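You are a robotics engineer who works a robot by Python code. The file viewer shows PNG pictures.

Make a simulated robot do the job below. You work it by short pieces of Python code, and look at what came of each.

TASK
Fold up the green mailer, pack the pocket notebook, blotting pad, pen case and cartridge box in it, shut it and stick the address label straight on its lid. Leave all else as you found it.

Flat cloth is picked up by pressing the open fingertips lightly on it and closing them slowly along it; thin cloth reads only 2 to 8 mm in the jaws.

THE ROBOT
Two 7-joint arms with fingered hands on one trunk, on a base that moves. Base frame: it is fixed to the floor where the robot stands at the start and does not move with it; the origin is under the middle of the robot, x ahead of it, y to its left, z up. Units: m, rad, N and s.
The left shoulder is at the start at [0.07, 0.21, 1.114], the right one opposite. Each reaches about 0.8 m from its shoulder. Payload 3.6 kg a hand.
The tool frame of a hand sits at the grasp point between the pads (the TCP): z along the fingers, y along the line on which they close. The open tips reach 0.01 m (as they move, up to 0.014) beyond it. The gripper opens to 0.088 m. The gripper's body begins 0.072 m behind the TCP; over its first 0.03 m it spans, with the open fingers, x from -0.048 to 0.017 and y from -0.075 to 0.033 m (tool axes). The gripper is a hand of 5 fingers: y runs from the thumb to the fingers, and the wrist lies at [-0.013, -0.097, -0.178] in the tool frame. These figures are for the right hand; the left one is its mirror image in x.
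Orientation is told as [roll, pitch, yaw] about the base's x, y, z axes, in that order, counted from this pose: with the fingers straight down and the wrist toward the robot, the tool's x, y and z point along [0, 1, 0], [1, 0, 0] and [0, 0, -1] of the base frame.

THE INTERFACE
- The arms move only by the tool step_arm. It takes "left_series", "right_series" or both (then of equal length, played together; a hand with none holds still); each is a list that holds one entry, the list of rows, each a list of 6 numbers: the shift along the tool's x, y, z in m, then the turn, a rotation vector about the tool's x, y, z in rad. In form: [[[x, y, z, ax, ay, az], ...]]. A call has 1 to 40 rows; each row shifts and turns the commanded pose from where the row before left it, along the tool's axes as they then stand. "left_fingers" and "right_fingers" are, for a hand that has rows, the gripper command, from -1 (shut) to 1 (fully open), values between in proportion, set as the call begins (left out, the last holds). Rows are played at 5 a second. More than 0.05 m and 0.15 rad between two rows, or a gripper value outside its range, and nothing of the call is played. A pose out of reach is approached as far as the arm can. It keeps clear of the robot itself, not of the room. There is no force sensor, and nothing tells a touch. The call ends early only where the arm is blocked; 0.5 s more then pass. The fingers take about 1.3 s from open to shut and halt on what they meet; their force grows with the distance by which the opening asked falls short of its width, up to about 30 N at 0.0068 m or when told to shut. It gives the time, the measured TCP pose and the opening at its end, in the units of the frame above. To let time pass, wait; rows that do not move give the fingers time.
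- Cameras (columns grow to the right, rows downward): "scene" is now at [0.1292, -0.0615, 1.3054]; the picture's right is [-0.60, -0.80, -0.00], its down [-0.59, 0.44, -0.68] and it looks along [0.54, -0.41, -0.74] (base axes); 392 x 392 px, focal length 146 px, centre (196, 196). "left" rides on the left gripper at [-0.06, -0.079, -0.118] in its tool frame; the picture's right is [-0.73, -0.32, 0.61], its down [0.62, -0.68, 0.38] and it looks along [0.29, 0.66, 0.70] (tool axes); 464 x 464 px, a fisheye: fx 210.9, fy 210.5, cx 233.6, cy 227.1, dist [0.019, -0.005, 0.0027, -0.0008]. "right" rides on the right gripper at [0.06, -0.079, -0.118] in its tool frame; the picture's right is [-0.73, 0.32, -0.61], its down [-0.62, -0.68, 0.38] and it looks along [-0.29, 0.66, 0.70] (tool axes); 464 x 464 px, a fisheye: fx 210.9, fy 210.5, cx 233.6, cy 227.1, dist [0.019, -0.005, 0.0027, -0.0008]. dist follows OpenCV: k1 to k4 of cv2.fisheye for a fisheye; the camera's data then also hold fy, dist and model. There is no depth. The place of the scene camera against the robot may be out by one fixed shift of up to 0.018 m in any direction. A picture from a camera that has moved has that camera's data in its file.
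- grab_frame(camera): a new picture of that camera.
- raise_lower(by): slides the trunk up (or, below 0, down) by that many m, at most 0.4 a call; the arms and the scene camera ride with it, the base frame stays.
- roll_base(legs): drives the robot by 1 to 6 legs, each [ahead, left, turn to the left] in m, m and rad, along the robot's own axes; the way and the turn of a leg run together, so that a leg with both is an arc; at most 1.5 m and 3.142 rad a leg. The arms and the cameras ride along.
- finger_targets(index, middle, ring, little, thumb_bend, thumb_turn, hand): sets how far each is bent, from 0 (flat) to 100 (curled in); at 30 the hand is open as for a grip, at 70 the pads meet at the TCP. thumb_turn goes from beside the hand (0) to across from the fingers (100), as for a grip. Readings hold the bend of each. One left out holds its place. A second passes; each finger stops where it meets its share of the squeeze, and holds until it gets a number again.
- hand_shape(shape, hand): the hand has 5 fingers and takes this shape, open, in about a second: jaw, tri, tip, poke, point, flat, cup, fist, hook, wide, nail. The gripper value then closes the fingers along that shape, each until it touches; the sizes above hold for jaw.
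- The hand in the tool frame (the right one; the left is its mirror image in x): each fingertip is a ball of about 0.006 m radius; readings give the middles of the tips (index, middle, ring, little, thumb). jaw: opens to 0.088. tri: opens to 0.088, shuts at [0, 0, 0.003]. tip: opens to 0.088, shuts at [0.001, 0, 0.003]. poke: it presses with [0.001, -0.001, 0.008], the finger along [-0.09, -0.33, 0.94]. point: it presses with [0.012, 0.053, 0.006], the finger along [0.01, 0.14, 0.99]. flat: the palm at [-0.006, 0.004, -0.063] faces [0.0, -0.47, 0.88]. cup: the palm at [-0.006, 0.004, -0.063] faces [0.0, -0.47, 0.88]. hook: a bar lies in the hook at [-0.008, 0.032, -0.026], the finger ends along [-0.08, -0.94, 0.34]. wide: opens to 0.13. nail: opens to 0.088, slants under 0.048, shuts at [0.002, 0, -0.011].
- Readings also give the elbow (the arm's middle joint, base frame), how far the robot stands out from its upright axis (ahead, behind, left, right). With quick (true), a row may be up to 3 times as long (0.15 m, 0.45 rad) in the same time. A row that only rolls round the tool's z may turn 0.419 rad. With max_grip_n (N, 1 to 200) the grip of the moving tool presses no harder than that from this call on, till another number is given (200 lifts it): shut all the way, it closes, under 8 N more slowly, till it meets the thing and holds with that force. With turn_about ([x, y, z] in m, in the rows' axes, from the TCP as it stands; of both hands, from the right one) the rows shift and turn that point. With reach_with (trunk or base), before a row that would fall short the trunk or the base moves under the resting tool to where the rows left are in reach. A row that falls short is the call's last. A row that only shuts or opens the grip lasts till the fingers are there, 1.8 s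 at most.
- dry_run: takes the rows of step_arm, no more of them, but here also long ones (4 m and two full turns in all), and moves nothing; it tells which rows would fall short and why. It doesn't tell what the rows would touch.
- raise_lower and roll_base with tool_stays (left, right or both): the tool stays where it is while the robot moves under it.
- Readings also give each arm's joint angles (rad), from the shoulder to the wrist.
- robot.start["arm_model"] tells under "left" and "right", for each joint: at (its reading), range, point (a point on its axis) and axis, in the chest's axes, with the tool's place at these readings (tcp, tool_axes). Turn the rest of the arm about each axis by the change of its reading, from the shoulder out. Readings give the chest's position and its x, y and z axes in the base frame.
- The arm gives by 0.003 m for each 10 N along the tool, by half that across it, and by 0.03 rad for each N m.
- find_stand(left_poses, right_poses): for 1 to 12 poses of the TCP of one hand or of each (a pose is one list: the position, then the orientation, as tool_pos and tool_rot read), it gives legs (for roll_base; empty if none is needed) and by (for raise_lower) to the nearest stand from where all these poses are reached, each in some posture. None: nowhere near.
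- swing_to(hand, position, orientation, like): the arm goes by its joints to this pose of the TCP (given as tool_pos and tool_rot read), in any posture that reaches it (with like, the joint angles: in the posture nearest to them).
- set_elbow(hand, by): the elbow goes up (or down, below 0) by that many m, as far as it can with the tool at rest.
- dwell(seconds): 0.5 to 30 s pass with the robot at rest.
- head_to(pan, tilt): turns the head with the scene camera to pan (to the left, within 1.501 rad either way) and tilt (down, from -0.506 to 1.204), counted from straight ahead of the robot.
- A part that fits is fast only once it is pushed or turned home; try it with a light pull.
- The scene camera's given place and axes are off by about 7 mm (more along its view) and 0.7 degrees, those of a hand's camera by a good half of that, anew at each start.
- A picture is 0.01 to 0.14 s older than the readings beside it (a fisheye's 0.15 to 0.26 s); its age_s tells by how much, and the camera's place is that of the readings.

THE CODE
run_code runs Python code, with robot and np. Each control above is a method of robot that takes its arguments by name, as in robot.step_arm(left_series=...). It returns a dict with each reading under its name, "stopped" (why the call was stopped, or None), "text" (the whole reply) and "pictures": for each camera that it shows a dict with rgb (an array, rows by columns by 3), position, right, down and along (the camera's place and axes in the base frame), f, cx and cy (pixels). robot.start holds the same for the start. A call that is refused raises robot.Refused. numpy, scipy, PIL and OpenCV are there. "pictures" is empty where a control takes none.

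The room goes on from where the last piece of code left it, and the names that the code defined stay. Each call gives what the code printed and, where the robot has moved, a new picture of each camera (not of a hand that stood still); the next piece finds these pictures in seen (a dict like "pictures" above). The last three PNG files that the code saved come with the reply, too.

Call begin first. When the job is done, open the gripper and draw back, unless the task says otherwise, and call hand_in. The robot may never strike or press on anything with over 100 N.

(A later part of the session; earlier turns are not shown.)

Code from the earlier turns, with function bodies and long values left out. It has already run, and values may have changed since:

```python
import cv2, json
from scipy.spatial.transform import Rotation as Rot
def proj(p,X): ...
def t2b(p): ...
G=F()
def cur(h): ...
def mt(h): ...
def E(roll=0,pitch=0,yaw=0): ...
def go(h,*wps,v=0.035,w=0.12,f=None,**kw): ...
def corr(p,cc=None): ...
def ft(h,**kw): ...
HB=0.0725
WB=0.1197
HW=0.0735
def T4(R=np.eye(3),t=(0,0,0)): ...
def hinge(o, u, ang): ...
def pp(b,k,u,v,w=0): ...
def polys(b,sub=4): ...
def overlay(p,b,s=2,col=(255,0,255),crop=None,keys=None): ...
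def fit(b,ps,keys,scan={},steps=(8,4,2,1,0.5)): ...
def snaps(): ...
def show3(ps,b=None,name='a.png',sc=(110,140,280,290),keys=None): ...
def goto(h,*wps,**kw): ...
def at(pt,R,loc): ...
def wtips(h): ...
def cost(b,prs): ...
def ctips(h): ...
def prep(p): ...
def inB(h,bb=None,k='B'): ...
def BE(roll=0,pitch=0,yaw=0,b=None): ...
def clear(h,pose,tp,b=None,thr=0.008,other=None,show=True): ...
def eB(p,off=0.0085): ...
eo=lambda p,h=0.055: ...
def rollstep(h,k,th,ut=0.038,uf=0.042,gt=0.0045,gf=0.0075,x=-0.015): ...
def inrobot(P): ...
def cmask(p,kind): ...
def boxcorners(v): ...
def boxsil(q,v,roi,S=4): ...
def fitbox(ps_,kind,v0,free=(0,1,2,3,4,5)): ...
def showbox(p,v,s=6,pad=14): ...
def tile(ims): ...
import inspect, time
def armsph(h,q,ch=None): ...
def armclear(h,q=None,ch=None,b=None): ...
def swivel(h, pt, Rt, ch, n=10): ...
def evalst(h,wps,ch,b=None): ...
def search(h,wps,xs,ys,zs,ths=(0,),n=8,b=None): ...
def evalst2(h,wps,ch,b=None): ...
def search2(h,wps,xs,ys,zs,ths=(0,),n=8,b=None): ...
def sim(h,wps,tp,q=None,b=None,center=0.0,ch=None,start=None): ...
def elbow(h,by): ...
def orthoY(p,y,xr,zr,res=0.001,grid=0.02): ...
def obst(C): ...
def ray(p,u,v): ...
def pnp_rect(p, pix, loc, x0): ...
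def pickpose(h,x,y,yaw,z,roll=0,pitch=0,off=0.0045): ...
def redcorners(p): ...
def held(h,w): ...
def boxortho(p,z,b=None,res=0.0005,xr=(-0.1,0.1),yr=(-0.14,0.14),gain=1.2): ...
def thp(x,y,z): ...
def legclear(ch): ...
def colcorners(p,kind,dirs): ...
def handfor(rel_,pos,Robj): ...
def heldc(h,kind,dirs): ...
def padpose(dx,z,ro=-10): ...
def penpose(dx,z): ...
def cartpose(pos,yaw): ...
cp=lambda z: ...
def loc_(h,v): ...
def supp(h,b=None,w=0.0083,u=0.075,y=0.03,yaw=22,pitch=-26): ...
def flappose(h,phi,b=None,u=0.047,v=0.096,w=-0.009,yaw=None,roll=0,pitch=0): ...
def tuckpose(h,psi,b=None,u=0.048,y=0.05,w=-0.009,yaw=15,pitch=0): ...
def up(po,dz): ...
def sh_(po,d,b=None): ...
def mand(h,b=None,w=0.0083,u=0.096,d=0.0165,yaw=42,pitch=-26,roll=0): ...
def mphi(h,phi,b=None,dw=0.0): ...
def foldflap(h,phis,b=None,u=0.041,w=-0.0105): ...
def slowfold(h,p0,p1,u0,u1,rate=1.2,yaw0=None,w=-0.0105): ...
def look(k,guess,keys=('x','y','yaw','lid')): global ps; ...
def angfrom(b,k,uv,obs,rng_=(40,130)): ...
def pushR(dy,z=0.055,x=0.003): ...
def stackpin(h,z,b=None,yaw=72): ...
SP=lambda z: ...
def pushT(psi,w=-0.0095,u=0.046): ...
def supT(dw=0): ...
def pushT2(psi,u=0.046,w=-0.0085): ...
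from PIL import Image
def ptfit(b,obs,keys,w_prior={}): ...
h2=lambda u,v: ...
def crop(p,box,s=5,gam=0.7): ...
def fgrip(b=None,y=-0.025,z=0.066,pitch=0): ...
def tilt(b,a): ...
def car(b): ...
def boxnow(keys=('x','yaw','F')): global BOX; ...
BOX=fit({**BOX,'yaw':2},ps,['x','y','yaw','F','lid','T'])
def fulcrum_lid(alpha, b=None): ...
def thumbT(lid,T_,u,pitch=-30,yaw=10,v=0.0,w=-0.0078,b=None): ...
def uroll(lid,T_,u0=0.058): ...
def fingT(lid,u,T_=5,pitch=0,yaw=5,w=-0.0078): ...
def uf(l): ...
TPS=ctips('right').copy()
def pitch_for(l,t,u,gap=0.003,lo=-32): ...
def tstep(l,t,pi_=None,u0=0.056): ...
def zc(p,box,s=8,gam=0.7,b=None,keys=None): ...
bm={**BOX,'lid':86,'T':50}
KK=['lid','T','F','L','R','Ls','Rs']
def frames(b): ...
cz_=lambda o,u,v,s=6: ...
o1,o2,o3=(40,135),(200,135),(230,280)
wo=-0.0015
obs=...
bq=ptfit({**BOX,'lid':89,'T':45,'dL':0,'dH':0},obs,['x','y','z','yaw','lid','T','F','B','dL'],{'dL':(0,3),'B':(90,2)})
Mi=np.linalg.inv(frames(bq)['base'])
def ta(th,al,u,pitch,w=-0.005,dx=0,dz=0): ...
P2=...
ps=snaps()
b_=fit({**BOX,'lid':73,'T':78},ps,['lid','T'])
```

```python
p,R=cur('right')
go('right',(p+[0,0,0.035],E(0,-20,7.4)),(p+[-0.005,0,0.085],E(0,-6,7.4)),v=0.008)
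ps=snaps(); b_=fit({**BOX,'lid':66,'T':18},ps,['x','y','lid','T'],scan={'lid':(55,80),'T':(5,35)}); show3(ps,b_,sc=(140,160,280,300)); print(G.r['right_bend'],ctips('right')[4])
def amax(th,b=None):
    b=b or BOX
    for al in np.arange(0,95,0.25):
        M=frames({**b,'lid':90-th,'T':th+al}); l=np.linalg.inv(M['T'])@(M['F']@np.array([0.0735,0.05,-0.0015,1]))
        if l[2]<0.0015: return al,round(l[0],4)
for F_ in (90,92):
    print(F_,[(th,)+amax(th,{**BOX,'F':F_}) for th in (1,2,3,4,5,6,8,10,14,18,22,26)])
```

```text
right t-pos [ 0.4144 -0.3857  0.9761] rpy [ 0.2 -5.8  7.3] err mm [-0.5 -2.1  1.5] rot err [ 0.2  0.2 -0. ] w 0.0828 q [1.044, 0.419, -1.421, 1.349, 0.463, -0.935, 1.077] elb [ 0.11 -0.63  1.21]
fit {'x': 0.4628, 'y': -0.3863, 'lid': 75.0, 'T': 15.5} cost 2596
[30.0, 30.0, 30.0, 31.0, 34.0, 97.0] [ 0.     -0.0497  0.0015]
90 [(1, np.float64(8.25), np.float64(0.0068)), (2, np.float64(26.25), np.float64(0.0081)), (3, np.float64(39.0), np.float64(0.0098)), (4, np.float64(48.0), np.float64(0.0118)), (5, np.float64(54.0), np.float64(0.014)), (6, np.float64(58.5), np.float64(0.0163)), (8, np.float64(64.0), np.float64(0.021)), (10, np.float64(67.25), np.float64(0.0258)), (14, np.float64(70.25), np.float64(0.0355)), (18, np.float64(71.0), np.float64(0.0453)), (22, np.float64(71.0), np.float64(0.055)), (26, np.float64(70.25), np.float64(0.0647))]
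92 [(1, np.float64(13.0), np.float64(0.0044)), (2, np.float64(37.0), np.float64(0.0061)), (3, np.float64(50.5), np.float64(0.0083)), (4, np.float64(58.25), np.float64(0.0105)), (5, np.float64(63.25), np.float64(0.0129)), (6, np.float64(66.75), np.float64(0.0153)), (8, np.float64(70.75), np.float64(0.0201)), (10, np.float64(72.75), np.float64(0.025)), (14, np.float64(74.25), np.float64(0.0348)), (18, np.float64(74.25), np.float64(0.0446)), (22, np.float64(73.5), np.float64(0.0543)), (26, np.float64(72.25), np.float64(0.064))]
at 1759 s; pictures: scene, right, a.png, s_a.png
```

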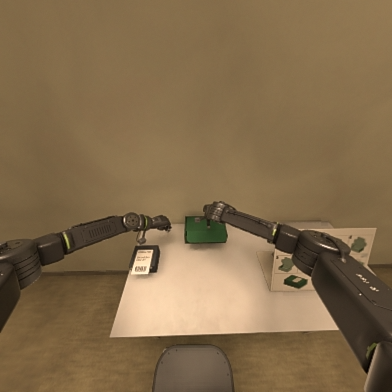

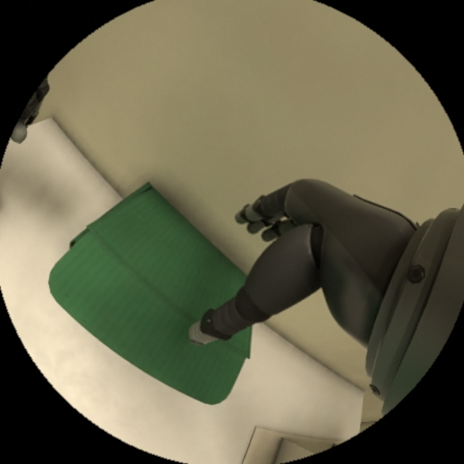

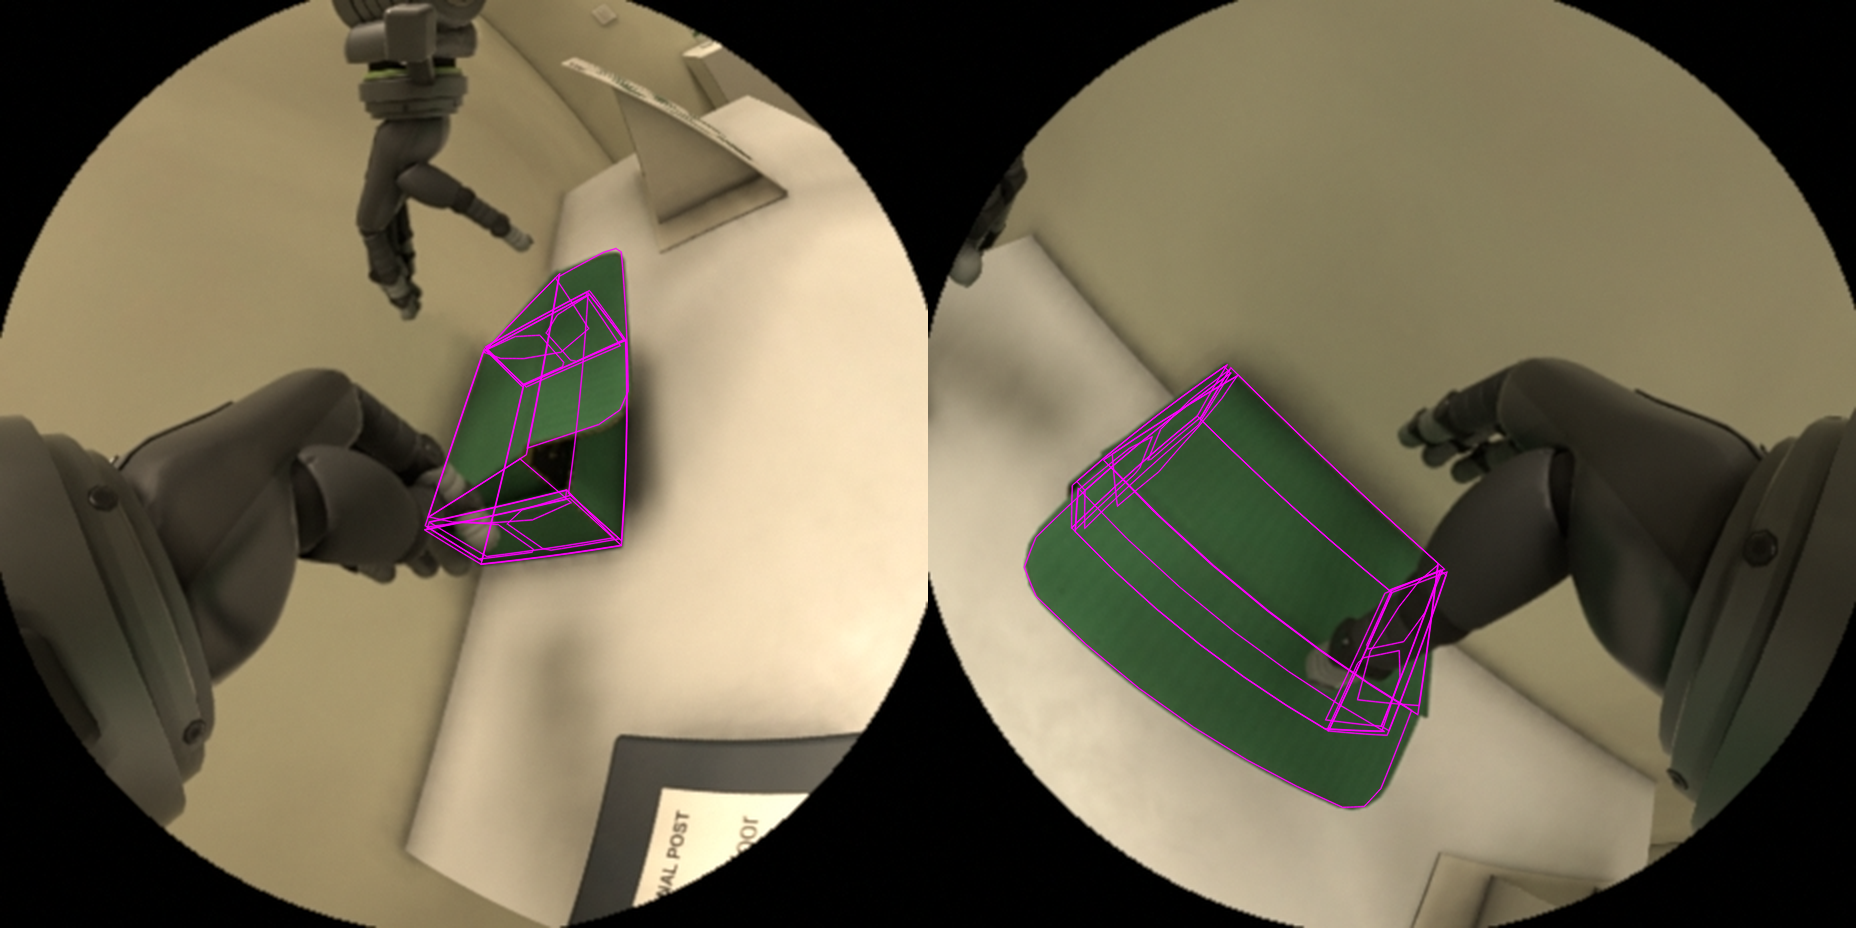

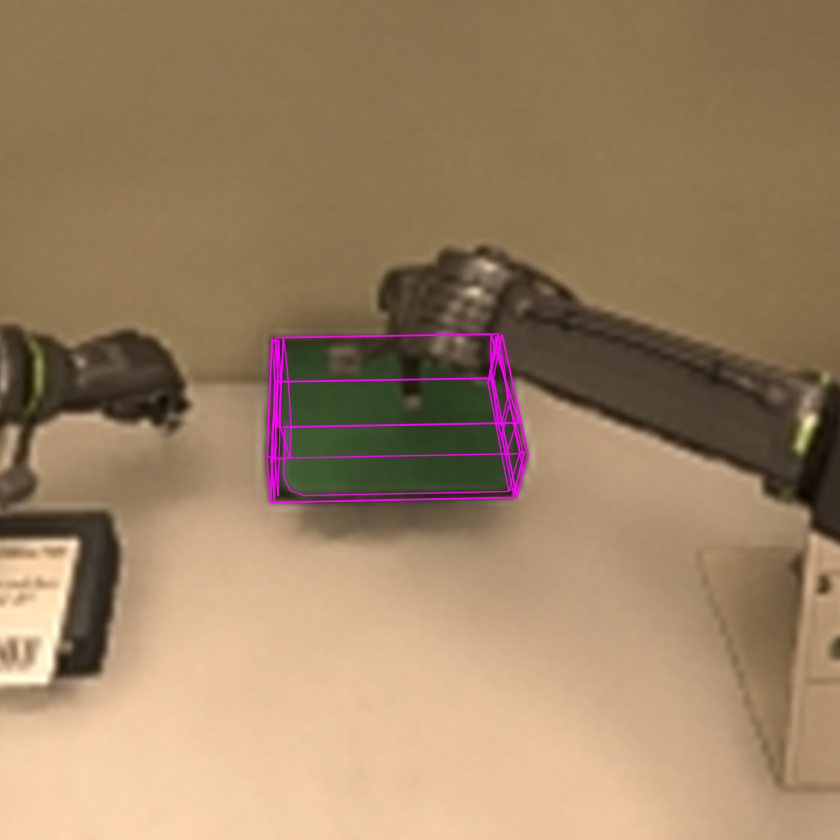

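```python
BOX.update(x=0.4635,y=-0.386,F=92,lid=75,T=15.5)
THT=np.array([0.0,-0.050,0.001])
PA=[(15,0.5,0.059,-3,-0.0075),(8,9,0.0575,-5,-0.006),(1.5,16,0.0555,-11,-0.004),(1.6,27,0.054,-17,-0.003),(2,37,0.0525,-22,-0.002),(3,50,0.051,-27,-0.002),(4,58,0.050,-30,-0.002),(6,66,0.049,-32,-0.002)]
for a in PA:
    po=ta(*a); print(a,po[0].round(4),end=' '); clear('right',po,TPS,{**BOX,'lid':90-a[0],'T':a[0]+a[1]},thr=0.008)
s0=ta(*PA[0])
goto('right',up(s0,0.025),up(s0,0.006),v=0.012)
go('right',*[ta(*a) for a in PA],v=0.003,w=0.03)
ps=snaps(); b_=fit({**BOX,'lid':85,'T':68},ps,['lid','T']); print(G.r['right_bend'],ctips('right')[4],inB('right',b_,'T')[4].round(4),inB('right',b_,'base')[4].round(4))
Image.fromarray(np.hstack([zc(ps[2],(40,135,190,295),6),zc(ps[1],(200,135,350,295),6)])).save('c1.png')
show3(ps,b_,sc=(140,160,280,300),keys=KK)
```

```text
(15, 0.5, 0.059, -3, -0.0075) [ 0.3912 -0.3826  0.9028] T: thumb_tip -1
(8, 9, 0.0575, -5, -0.006) [ 0.389  -0.3827  0.8778] lid: middle_tip 0, index_tip 2, ring_tip 5, middle 8 | T: thumb_tip -2, thumb 7
(1.5, 16, 0.0555, -11, -0.004) [ 0.3901 -0.3827  0.8587] lid: middle_tip -3, index_tip -1, ring_tip 2, middle 5 | T: thumb_tip -4, thumb 5
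(1.6, 27, 0.054, -17, -0.003) [ 0.3937 -0.3828  0.8536] lid: middle_tip -3, index_tip -1, ring_tip 2, middle 5 | T: thumb_tip -5, thumb 3
(2, 37, 0.0525, -22, -0.002) [ 0.3986 -0.3828  0.8505] lid: middle_tip -2, index_tip -1, ring_tip 2, middle 6 | T: thumb_tip -6, thumb 2
(3, 50, 0.051, -27, -0.002) [ 0.4056 -0.3828  0.8491] lid: middle_tip -1, index_tip 1, ring_tip 4, index 7 | T: thumb_tip -6, thumb 2
(4, 58, 0.05, -30, -0.002) [ 0.4106 -0.3828  0.8503] lid: middle_tip 1, index_tip 3, ring_tip 6 | T: thumb_tip -6, thumb 2
(6, 66, 0.049, -32, -0.002) [ 0.4166 -0.3828  0.854 ] lid: middle_tip 4, index_tip 6 | T: thumb_tip -6, thumb 1
right t-pos [ 0.3903 -0.3838  0.9089] rpy [ 0.1 -2.9  7.4] err mm [-0.9 -1.2  0.1] rot err [0.  0.1 0.1] w 0.0828 q [0.949, 0.374, -1.461, 1.244, 0.407, -0.853, 1.114] elb [ 0.1  -0.62  1.18]
right t-pos [ 0.4117 -0.3834  0.8528] rpy [ -0.3 -31.4   8. ] err mm [-4.9 -0.6 -1.2] rot err [-0.4  0.6  0.4] w 0.0872 q [0.646, 0.223, -1.281, 0.897, -0.859, -0.564, 1.922] elb [ 0.04 -0.57  1.11]
fit {'lid': 88.0, 'T': 56.5} cost 5560
[30.0, 30.0, 30.0, 31.0, 28.0, 97.0] [ 0.0004 -0.0563 -0.0009] [ 0.0488 -0.0012 -0.0053] [-0.1    -0.0012  0.0417]
at 1769 s; pictures: scene, right, c1.png, a.png, s_a.png
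```

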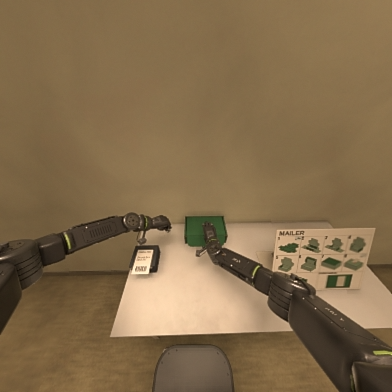

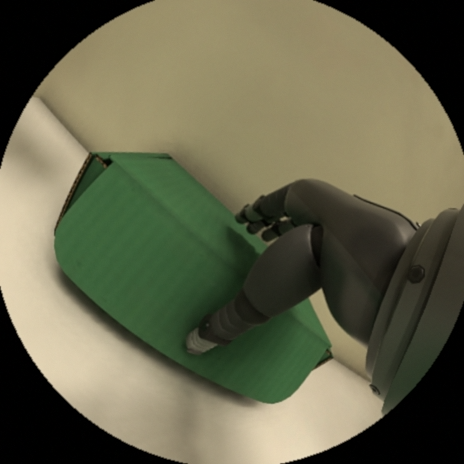

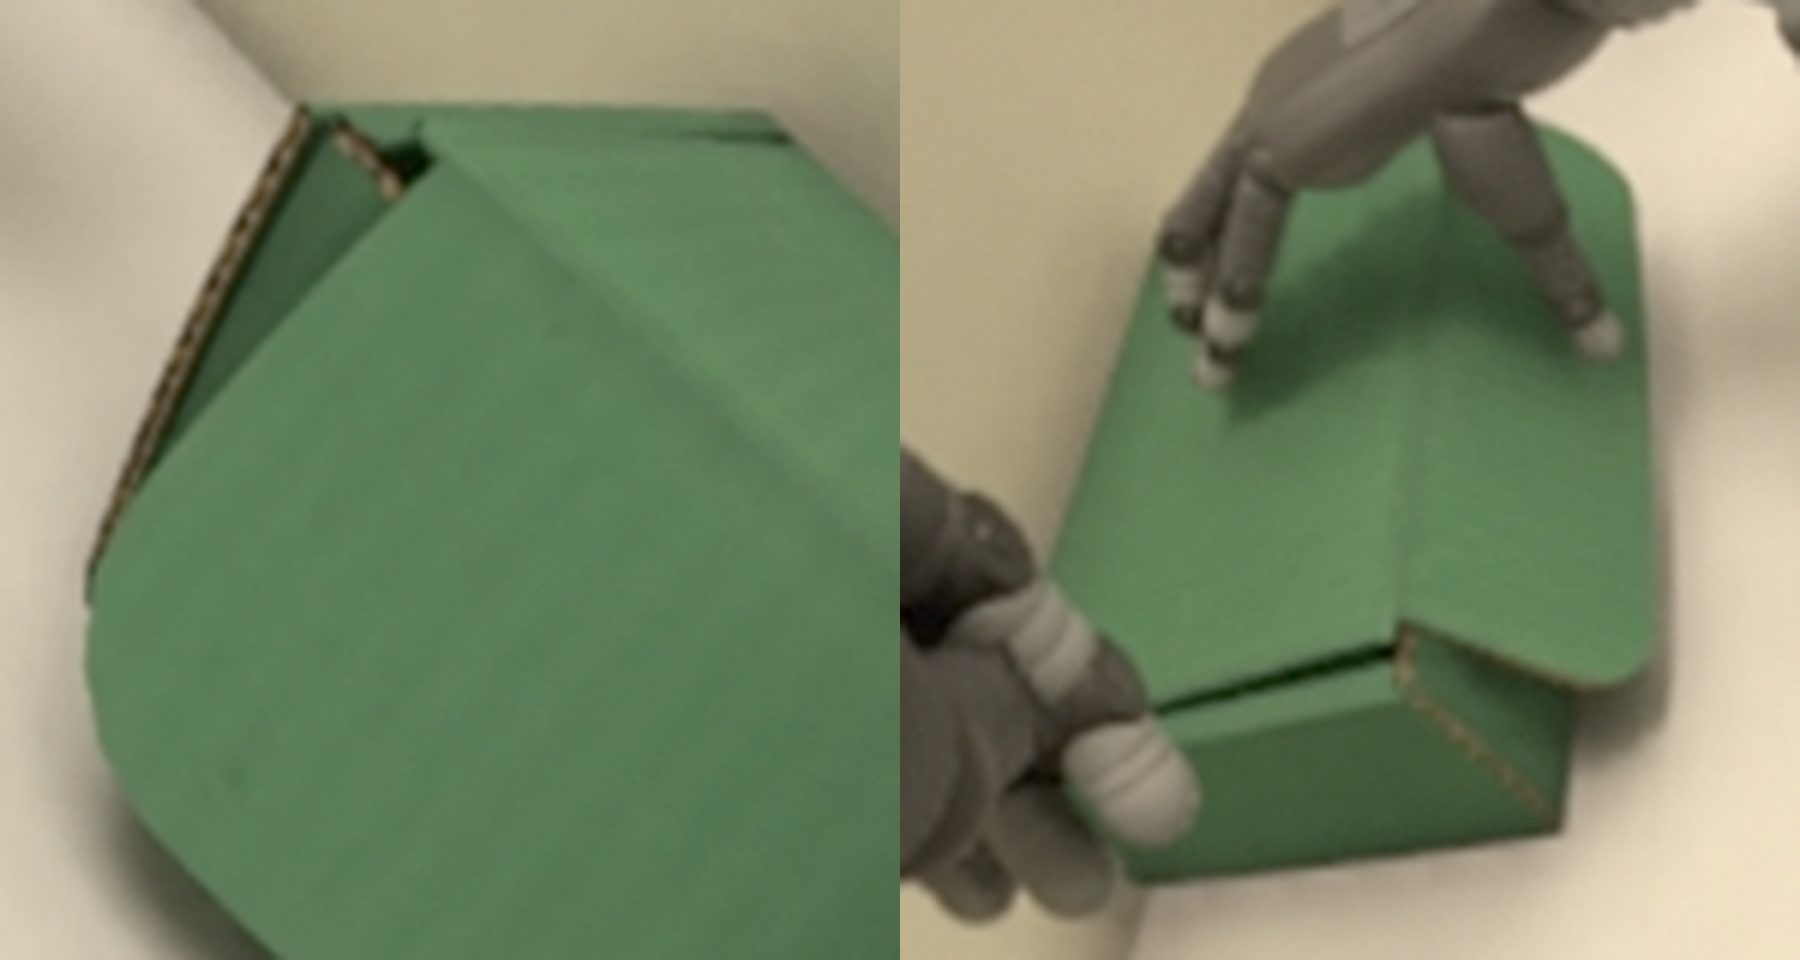

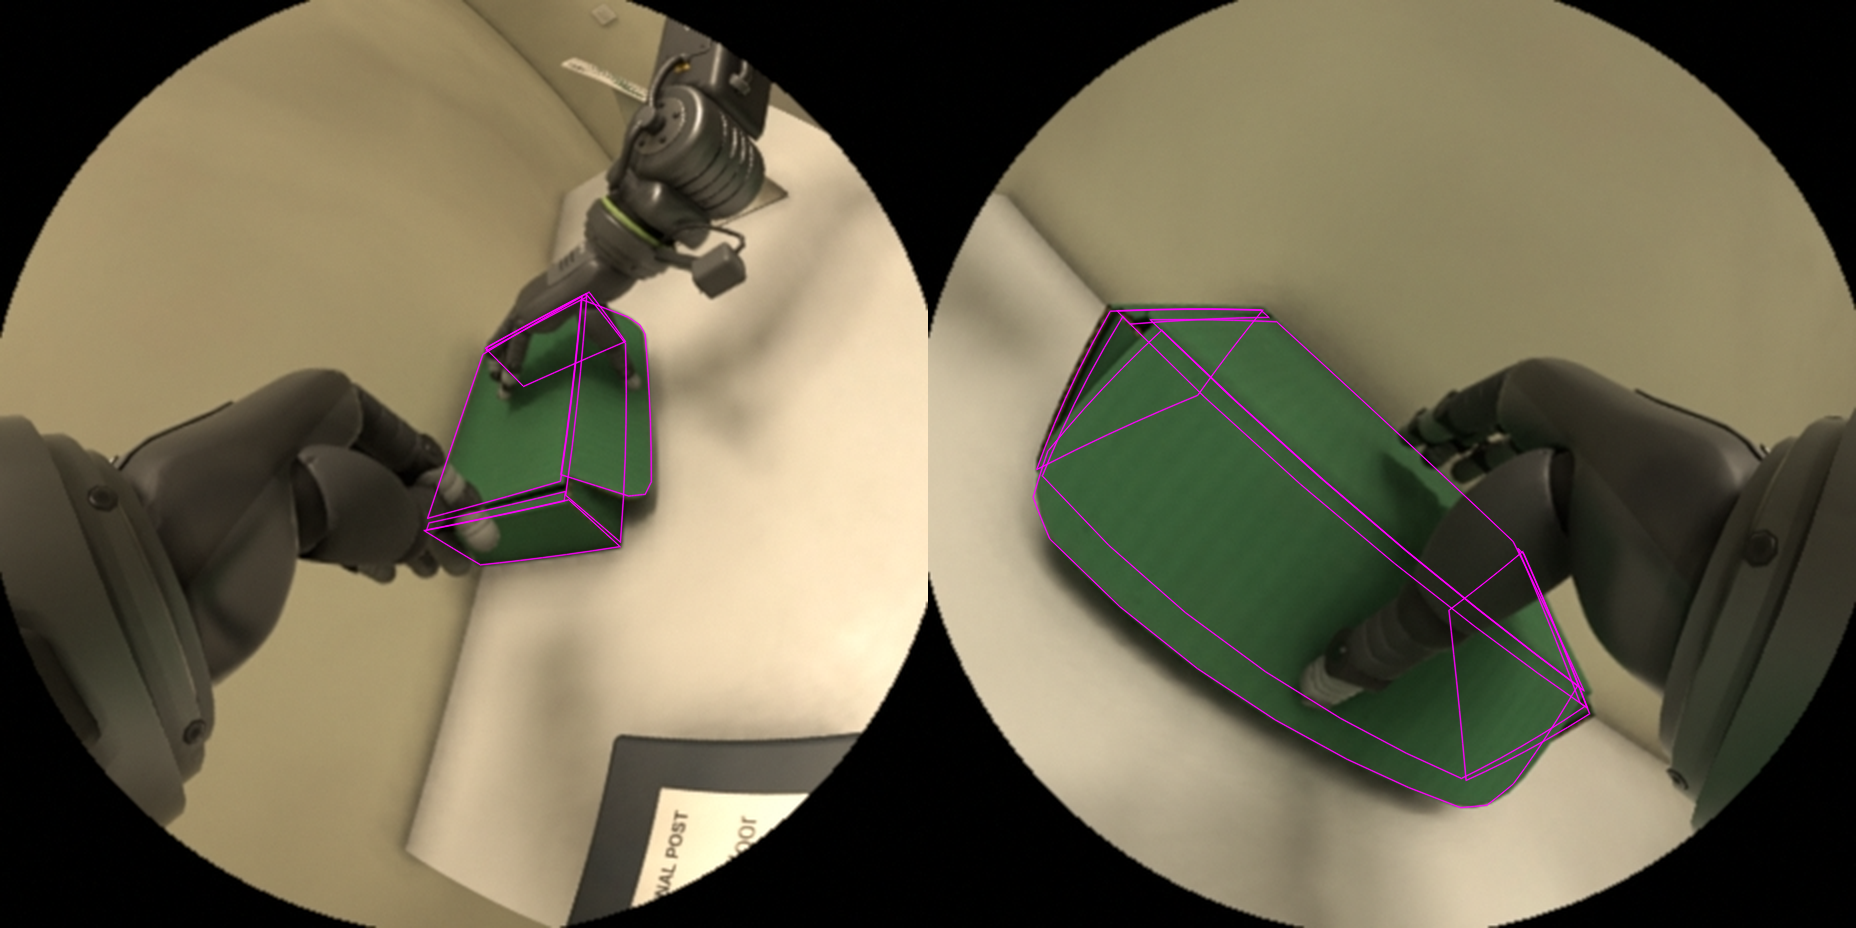

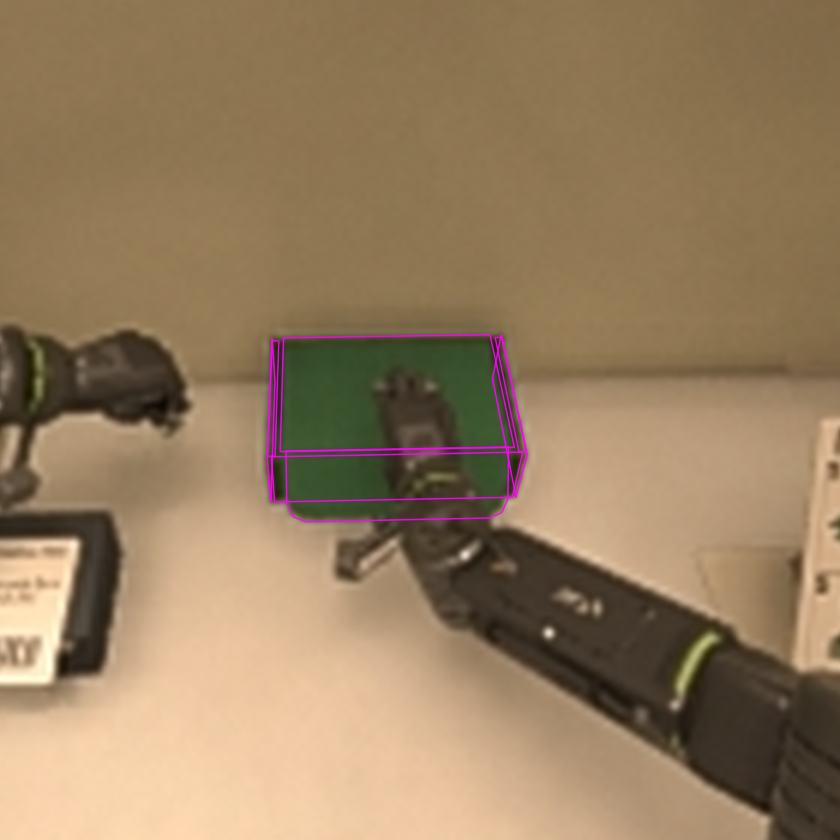

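```python
def tlook(th,al,img=True):
    global ps,b_
    ps=snaps(); b_=fit({**BOX,'lid':90-th,'T':th+al},ps[1:],['lid','T'],steps=(4,2,1))
    c=cur('right'); cm=(np.linalg.inv(frames(BOX)['base'])@np.r_[c[0]+c[1]@THT,1])[:3]
    print('theta',90-b_['lid'],'alpha',b_['T']-90+b_['lid'],'thumb in T',inB('right',b_,'T')[4].round(4),'act',inB('right',b_,'base')[4][[0,2]].round(4),'cmd',cm[[0,2]].round(4),'tip',ctips('right')[4],
      'tucktip',(np.linalg.inv(frames(BOX)['base'])@np.r_[pp(b_,'T',0.068,0),1])[[0,2]].round(4))
    if img:
        Image.fromarray(np.hstack([zc(ps[2],(40,135,190,295),6),zc(ps[1],(200,135,350,295),6)])).save('c1.png')
        Image.fromarray(np.hstack([overlay(ps[1],b_,2,keys=KK),overlay(ps[2],b_,2,keys=KK)])).save('a.png')
go('right',ta(7.5,67,0.049,-33,0.0),ta(10,69,0.049,-34,0.001),v=0.002,w=0.03)
tlook(8,64)
```

```text
right t-pos [ 0.418  -0.3819  0.8617] rpy [ -0.2 -33.    7.7] err mm [-4.1  0.8 -1.3] rot err [-0.3  1.   0.2] w 0.0824 q [0.649, 0.223, -1.272, 0.901, -0.901, -0.571, 1.95] elb [ 0.04 -0.57  1.11]
fit {'lid': 87.0, 'T': 60.0} cost 4253
theta 3 alpha 57 thumb in T [ 0.0402 -0.0009 -0.0043] act [-0.0929  0.0495] cmd [-0.082   0.0517] tip [-0.0009 -0.0563 -0.0011] tucktip [-0.1043  0.0238]
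at 1771 s; pictures: scene, right, c1.png, a.png
```

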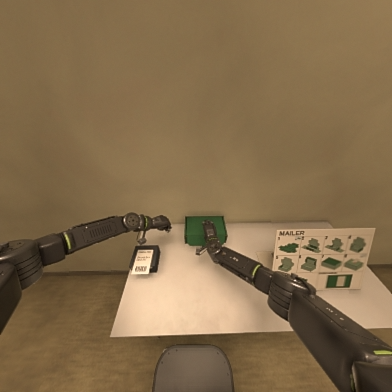

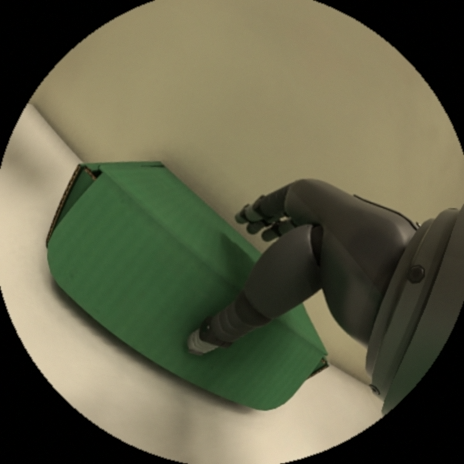

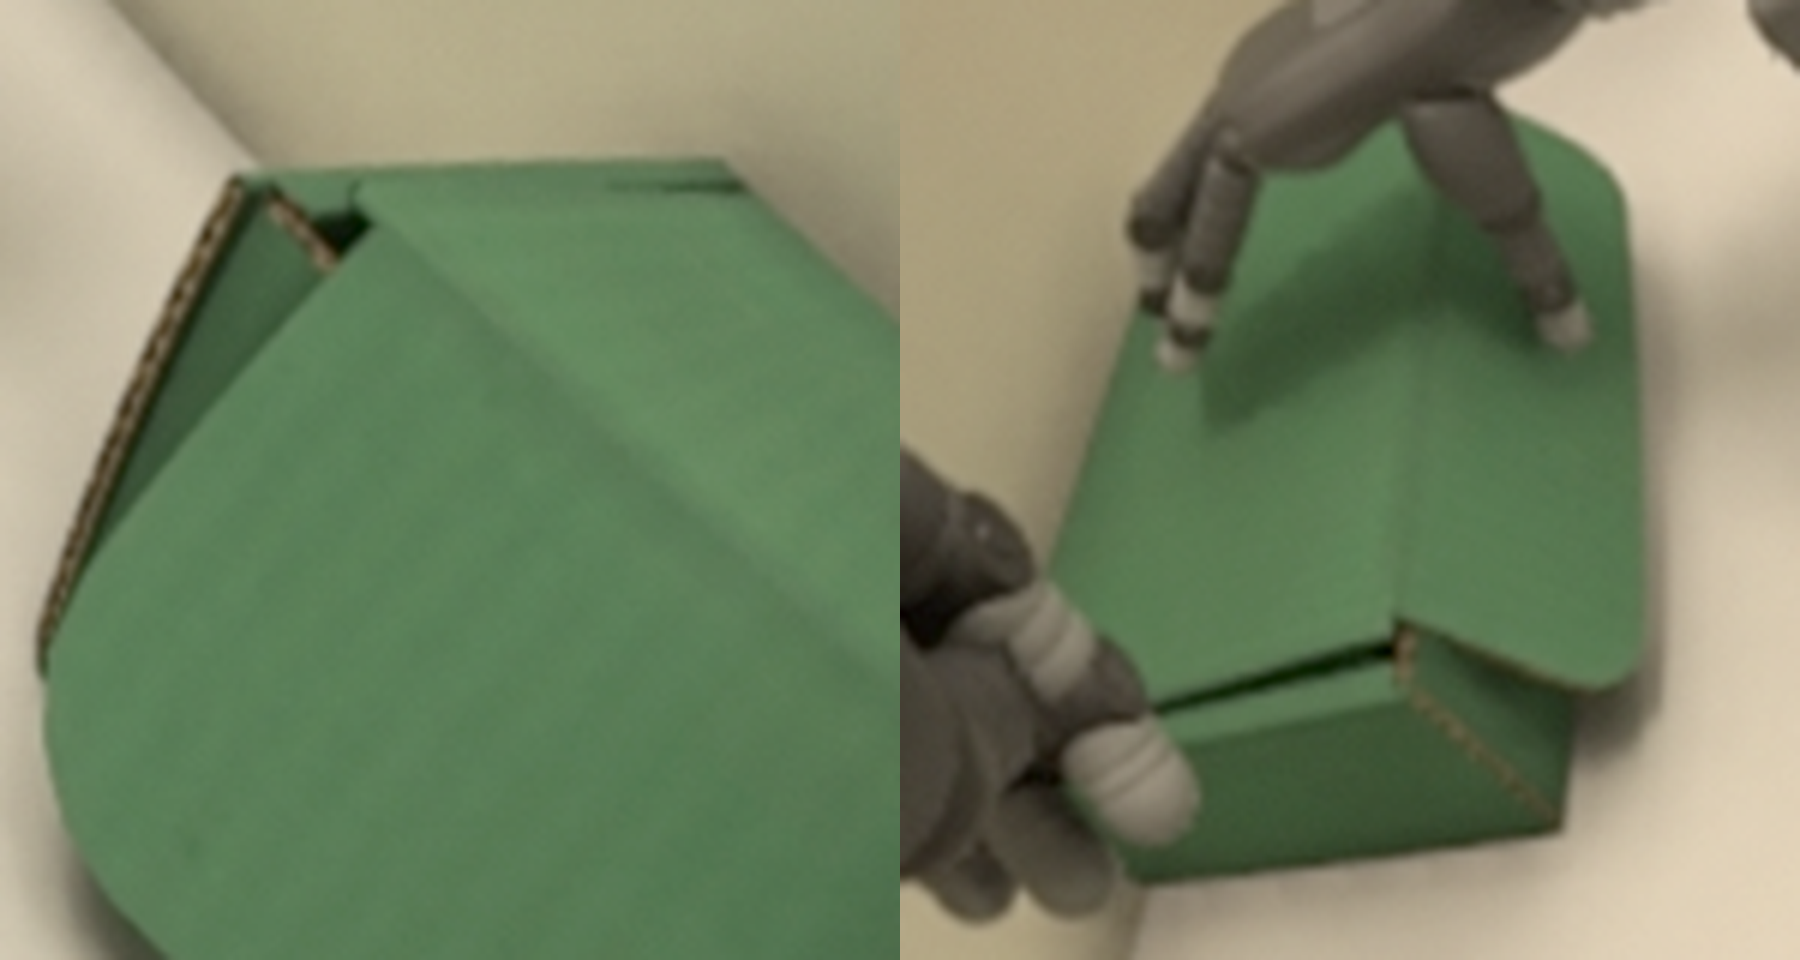

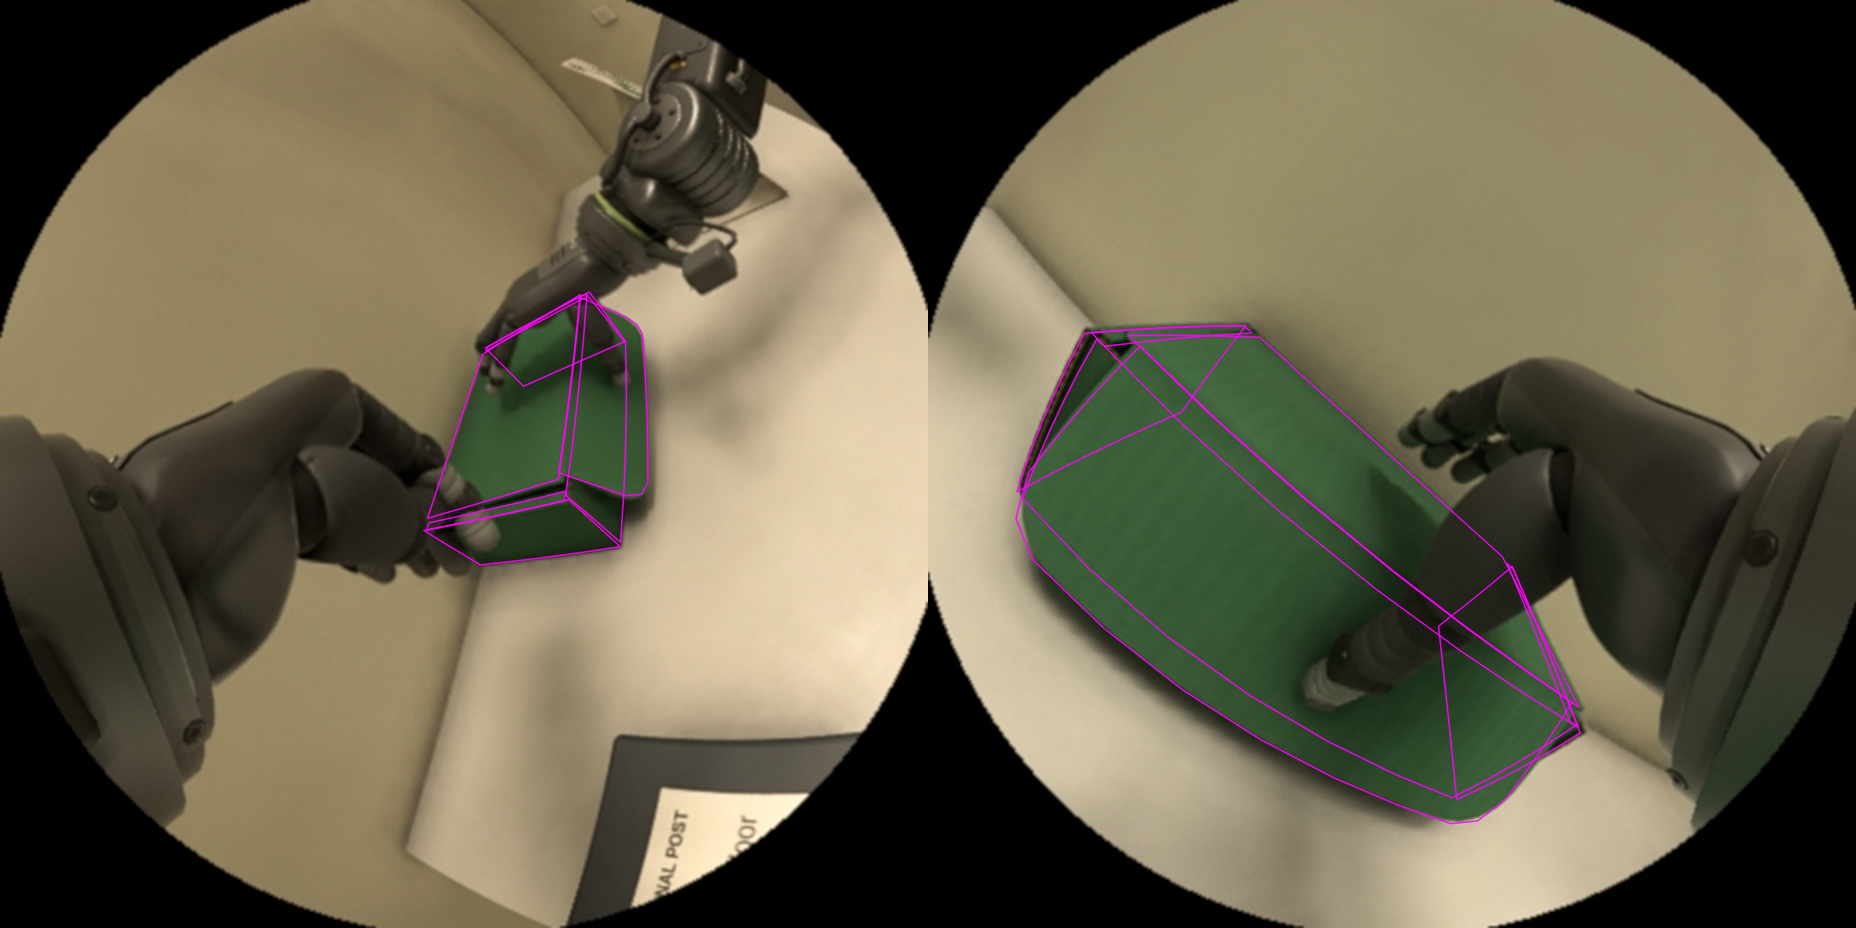

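```python
p,R=cur('right')
go('right',(p+[-0.02,0,0.006],R),(p+[-0.04,0,0.03],E(0,-38,7.4)),(p+[-0.075,0,0.055],E(0,-40,7.4)),v=0.006,w=0.04)
ft('right',index=3,middle=3,ring=3,little=3)
print(G.r['right_bend'],ctips('right').round(4))
ps=snaps(); b_=fit({**BOX,'lid':76,'T':38},ps,['x','y','lid','T'],scan={'lid':(60,85),'T':(25,55)}); show3(ps,b_,sc=(140,160,280,300),keys=KK)
# side profile of the right hand from the left camera
pR,RR=mt('right'); 
Image.fromarray(orthoY(corr(ps[1]),pR[1],(0.2,0.5),(0.80,1.05),res=0.0004,grid=0.02)).save('c1.png'); print(wtips('right').round(4),pR)
```

```text
right t-pos [ 0.3457 -0.3839  0.9187] rpy [ -0.1 -39.7   7.6] err mm [-1.4 -1.1  0.7] rot err [-0.1  0.3  0.1] w 0.0823 q [0.508, 0.466, -1.279, 1.475, -0.881, -0.855, 1.789] elb [ 0.   -0.64  1.11]
[11.0, 3.0, 4.0, 4.0, 32.0, 100.0] [[ 0.0095  0.0693 -0.0097]
 [-0.0097  0.0854 -0.013 ]
 [-0.0273  0.079  -0.017 ]
 [-0.0435  0.0612 -0.0274]
 [-0.0003 -0.0496  0.0006]]
fit {'x': 0.462, 'y': -0.3851, 'lid': 75.0, 'T': 30.0} cost 3432
[[ 0.3915 -0.3678  0.9706]
 [ 0.4042 -0.3855  0.9835]
 [ 0.3991 -0.4039  0.9825]
 [ 0.3811 -0.4226  0.9791]
 [ 0.3087 -0.3887  0.8868]] [ 0.3461 -0.3834  0.9189]
at 1776 s; pictures: scene, right, a.png, s_a.png, c1.png
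```

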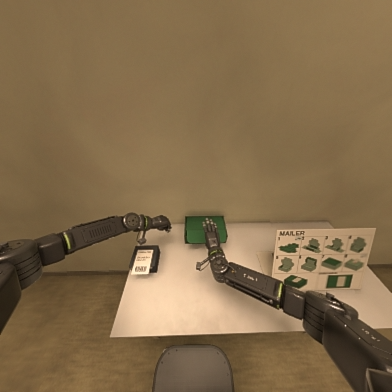

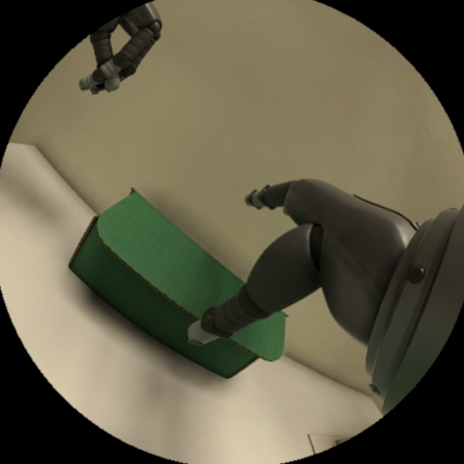

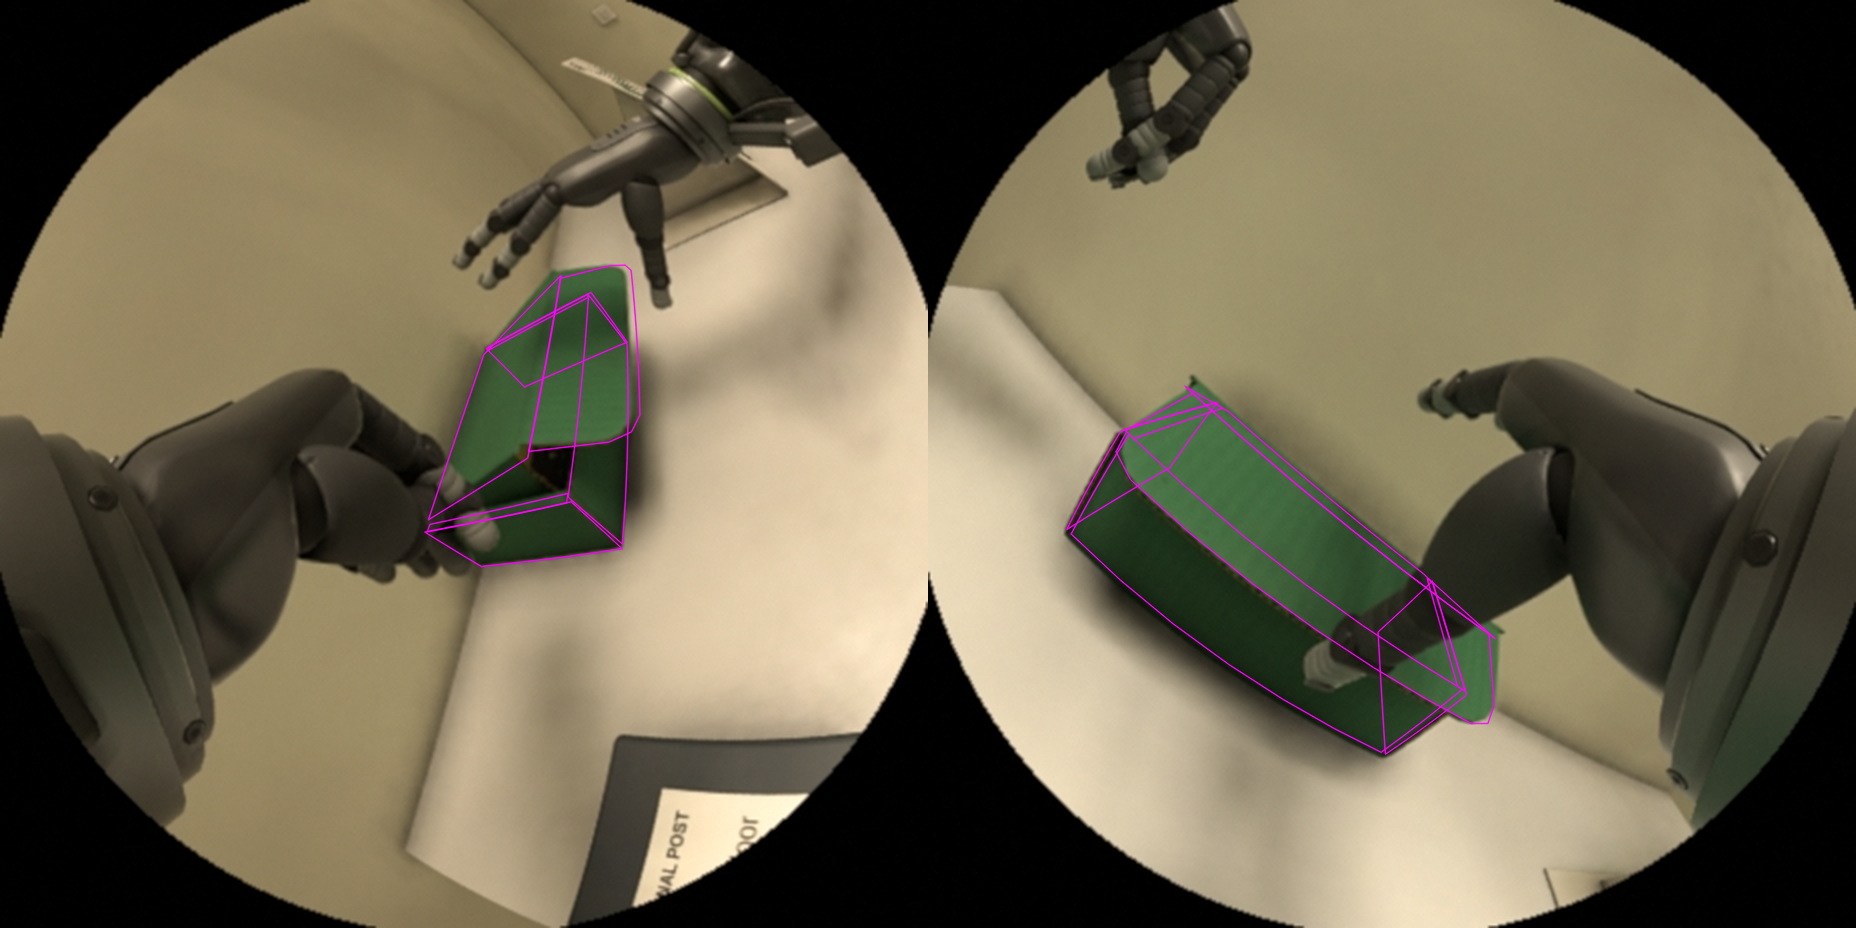

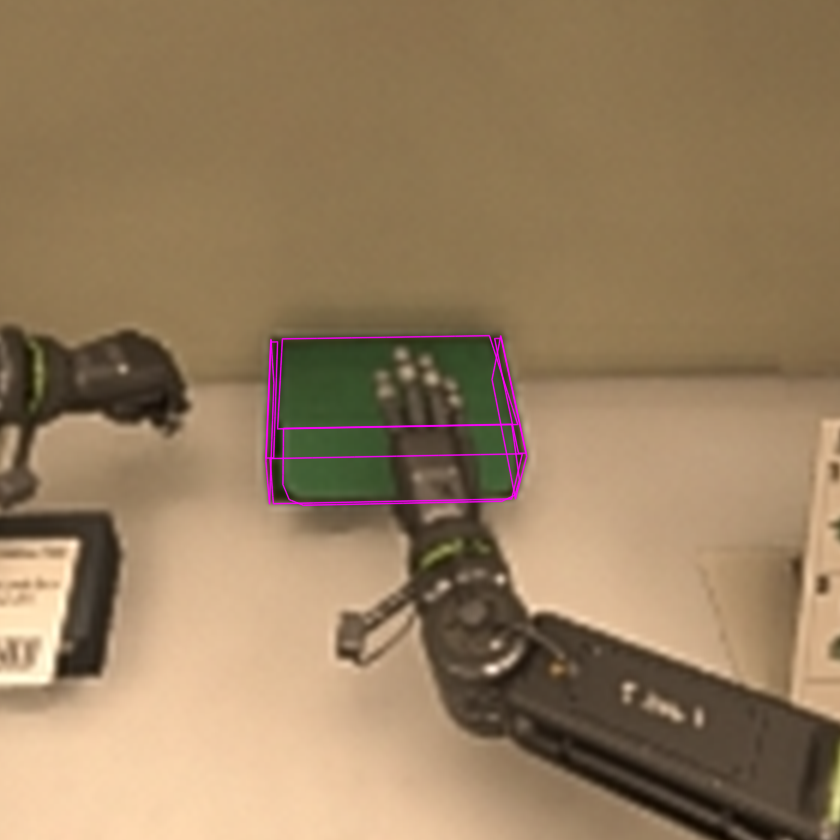

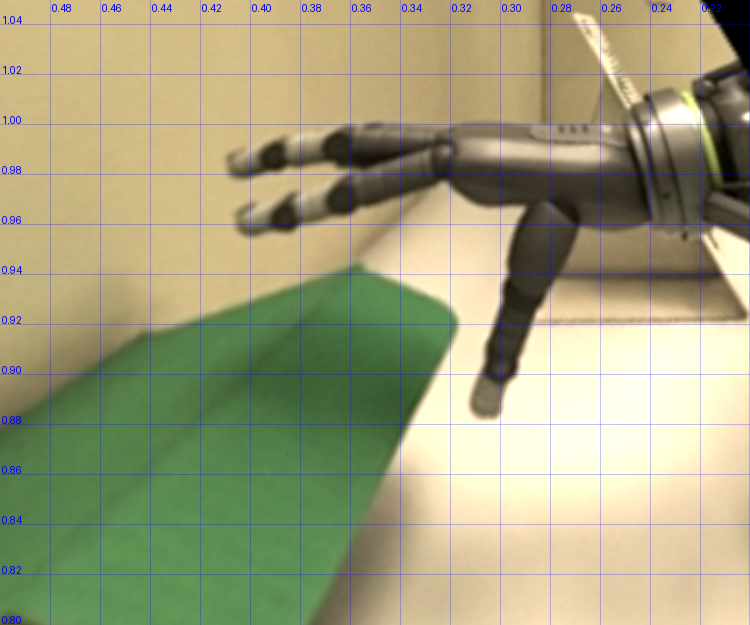

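```python
def fit2(b,ps,th0,al0,rth=6,ral=12):
    pr=[prep(p) for p in ps]; f=lambda th,al:cost({**b,'lid':90-th,'T':th+al},pr)
    best=(f(th0,al0),th0,al0)
    for st in (4,2,1,0.5):
        for _ in range(12):
            c0=best
            for d in ((1,0),(-1,0),(0,2),(0,-2),(1,2),(-1,-2),(1,-2),(-1,2)):
                th,al=c0[1]+d[0]*st/2,c0[2]+d[1]*st/2; c=f(th,al)
                if c<best[0]-1e-3: best=(c,th,al)
            if best is c0: break
    print('theta %.1f alpha %.1f cost %d'%(best[1],best[2],best[0])); return {**b,'lid':90-best[1],'T':best[1]+best[2]}
t0=time.time(); b_=fit2(BOX,ps[1:],18,20); print(time.time()-t0)
show3(ps,b_,sc=(140,160,280,300),keys=KK)
TPF=ctips('right').copy()
SH=np.array([0,np.sin(np.radians(23)),-np.cos(np.radians(23))]); SN=np.array([0,np.cos(np.radians(23)),np.sin(np.radians(23))])
def pad(th,al,pitch=-35,s=0.016,push=0.0,yaw=4):
    loc=THT+SH*s+SN*(0.0065-push)
    return at(pp({**BOX,'lid':90-th,'T':th+al},'T',0.068,0,-0.001),BE(0,pitch,yaw),loc)
th0,al0=90-b_['lid'],b_['T']-90+b_['lid']
PB=[(th0,al0,-35,0.016,-0.008),(th0,al0,-35,0.016,0),(th0,al0+8,-35,0.016,0.007),(19,38,-35,0.016,0.009),(22,48,-36,0.016,0.009),(29,55,-38,0.016,0.008),(35,60,-40,0.016,0.008),(38,62,-40,0.016,0.008)]
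for a in PB:
    po=pad(*a); print(np.round(a,3),po[0].round(4),end=' '); clear('right',pad(*a[:4],0),TPF,{**BOX,'lid':90-a[0],'T':a[0]+a[1]},thr=0.012)
sim('right',[pad(*a) for a in PB],TPF)
```

```text
theta 17.5 alpha 24.0 cost 2235
1.0835473537445068
[ 17.5    24.    -35.      0.016  -0.008] [ 0.3694 -0.3863  0.8822] T: thumb 2, thumb_tip 7
[ 17.5    24.    -35.      0.016   0.   ] [ 0.3772 -0.3856  0.8839] T: thumb 2, thumb_tip 7
[ 17.5    32.    -35.      0.016   0.007] [ 0.3883 -0.3848  0.8769] T: thumb 2, thumb_tip 7
[ 19.     38.    -35.      0.016   0.009] [ 0.3954 -0.3845  0.8749] T: thumb 2, thumb_tip 8
[ 22.     48.    -36.      0.016   0.009] [ 0.4057 -0.3843  0.8738] T: thumb 3, thumb_tip 8
[ 29.     55.    -38.      0.016   0.008] [ 0.4179 -0.3841  0.8852] T: thumb 3, thumb_tip 8
[ 35.     60.    -40.      0.016   0.008] [ 0.4301 -0.3838  0.896 ] F: thumb_tip 2, thumb 10 | T: thumb 3, thumb_tip 8
[ 38.     62.    -40.      0.016   0.008] [ 0.4365 -0.3837  0.9007] F: thumb_tip 2, thumb 10 | lid: index 12 | T: thumb 3, thumb_tip 8
0 ok [ 0.54  0.37 -1.27  1.27 -0.83 -0.78  1.82] marg 0.58 arm {'box': 70} hand {'lid': 33, 'T': 9}
1 ok [ 0.56  0.36 -1.27  1.24 -0.82 -0.77  1.81] marg 0.65 arm {'box': 65} hand {'lid': 37, 'T': 1}
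2 ok [ 0.58  0.32 -1.27  1.15 -0.85 -0.73  1.86] marg 0.69 arm {'box': 52} hand {'F': 37, 'lid': 33, 'T': -10}
3 ok [ 0.59  0.3  -1.27  1.11 -0.86 -0.71  1.88] marg 0.71 arm {'box': 45} hand {'F': 29, 'lid': 33, 'T': -12}
4 ok [ 0.6   0.27 -1.27  1.04 -0.91 -0.68  1.93] marg 0.68 arm {'box': 36} hand {'F': 19, 'lid': 35, 'T': -10}
5 ok [ 0.62  0.26 -1.26  1.01 -0.95 -0.68  1.97] marg 0.67 arm {'box': 34} hand {'F': 6, 'lid': 27, 'T': -8}
6 ok [ 0.65  0.25 -1.26  0.98 -1.   -0.67  2.01] marg 0.65 arm {'box': 34} hand {'F': -1, 'lid': 13, 'T': -7}
7 ok [ 0.66  0.25 -1.26  0.97 -0.98 -0.66  2.  ] marg 0.65 arm {'box': 35} hand {'F': 5, 'lid': 6, 'T': -10}
at 1776 s; pictures: a.png, s_a.png
```

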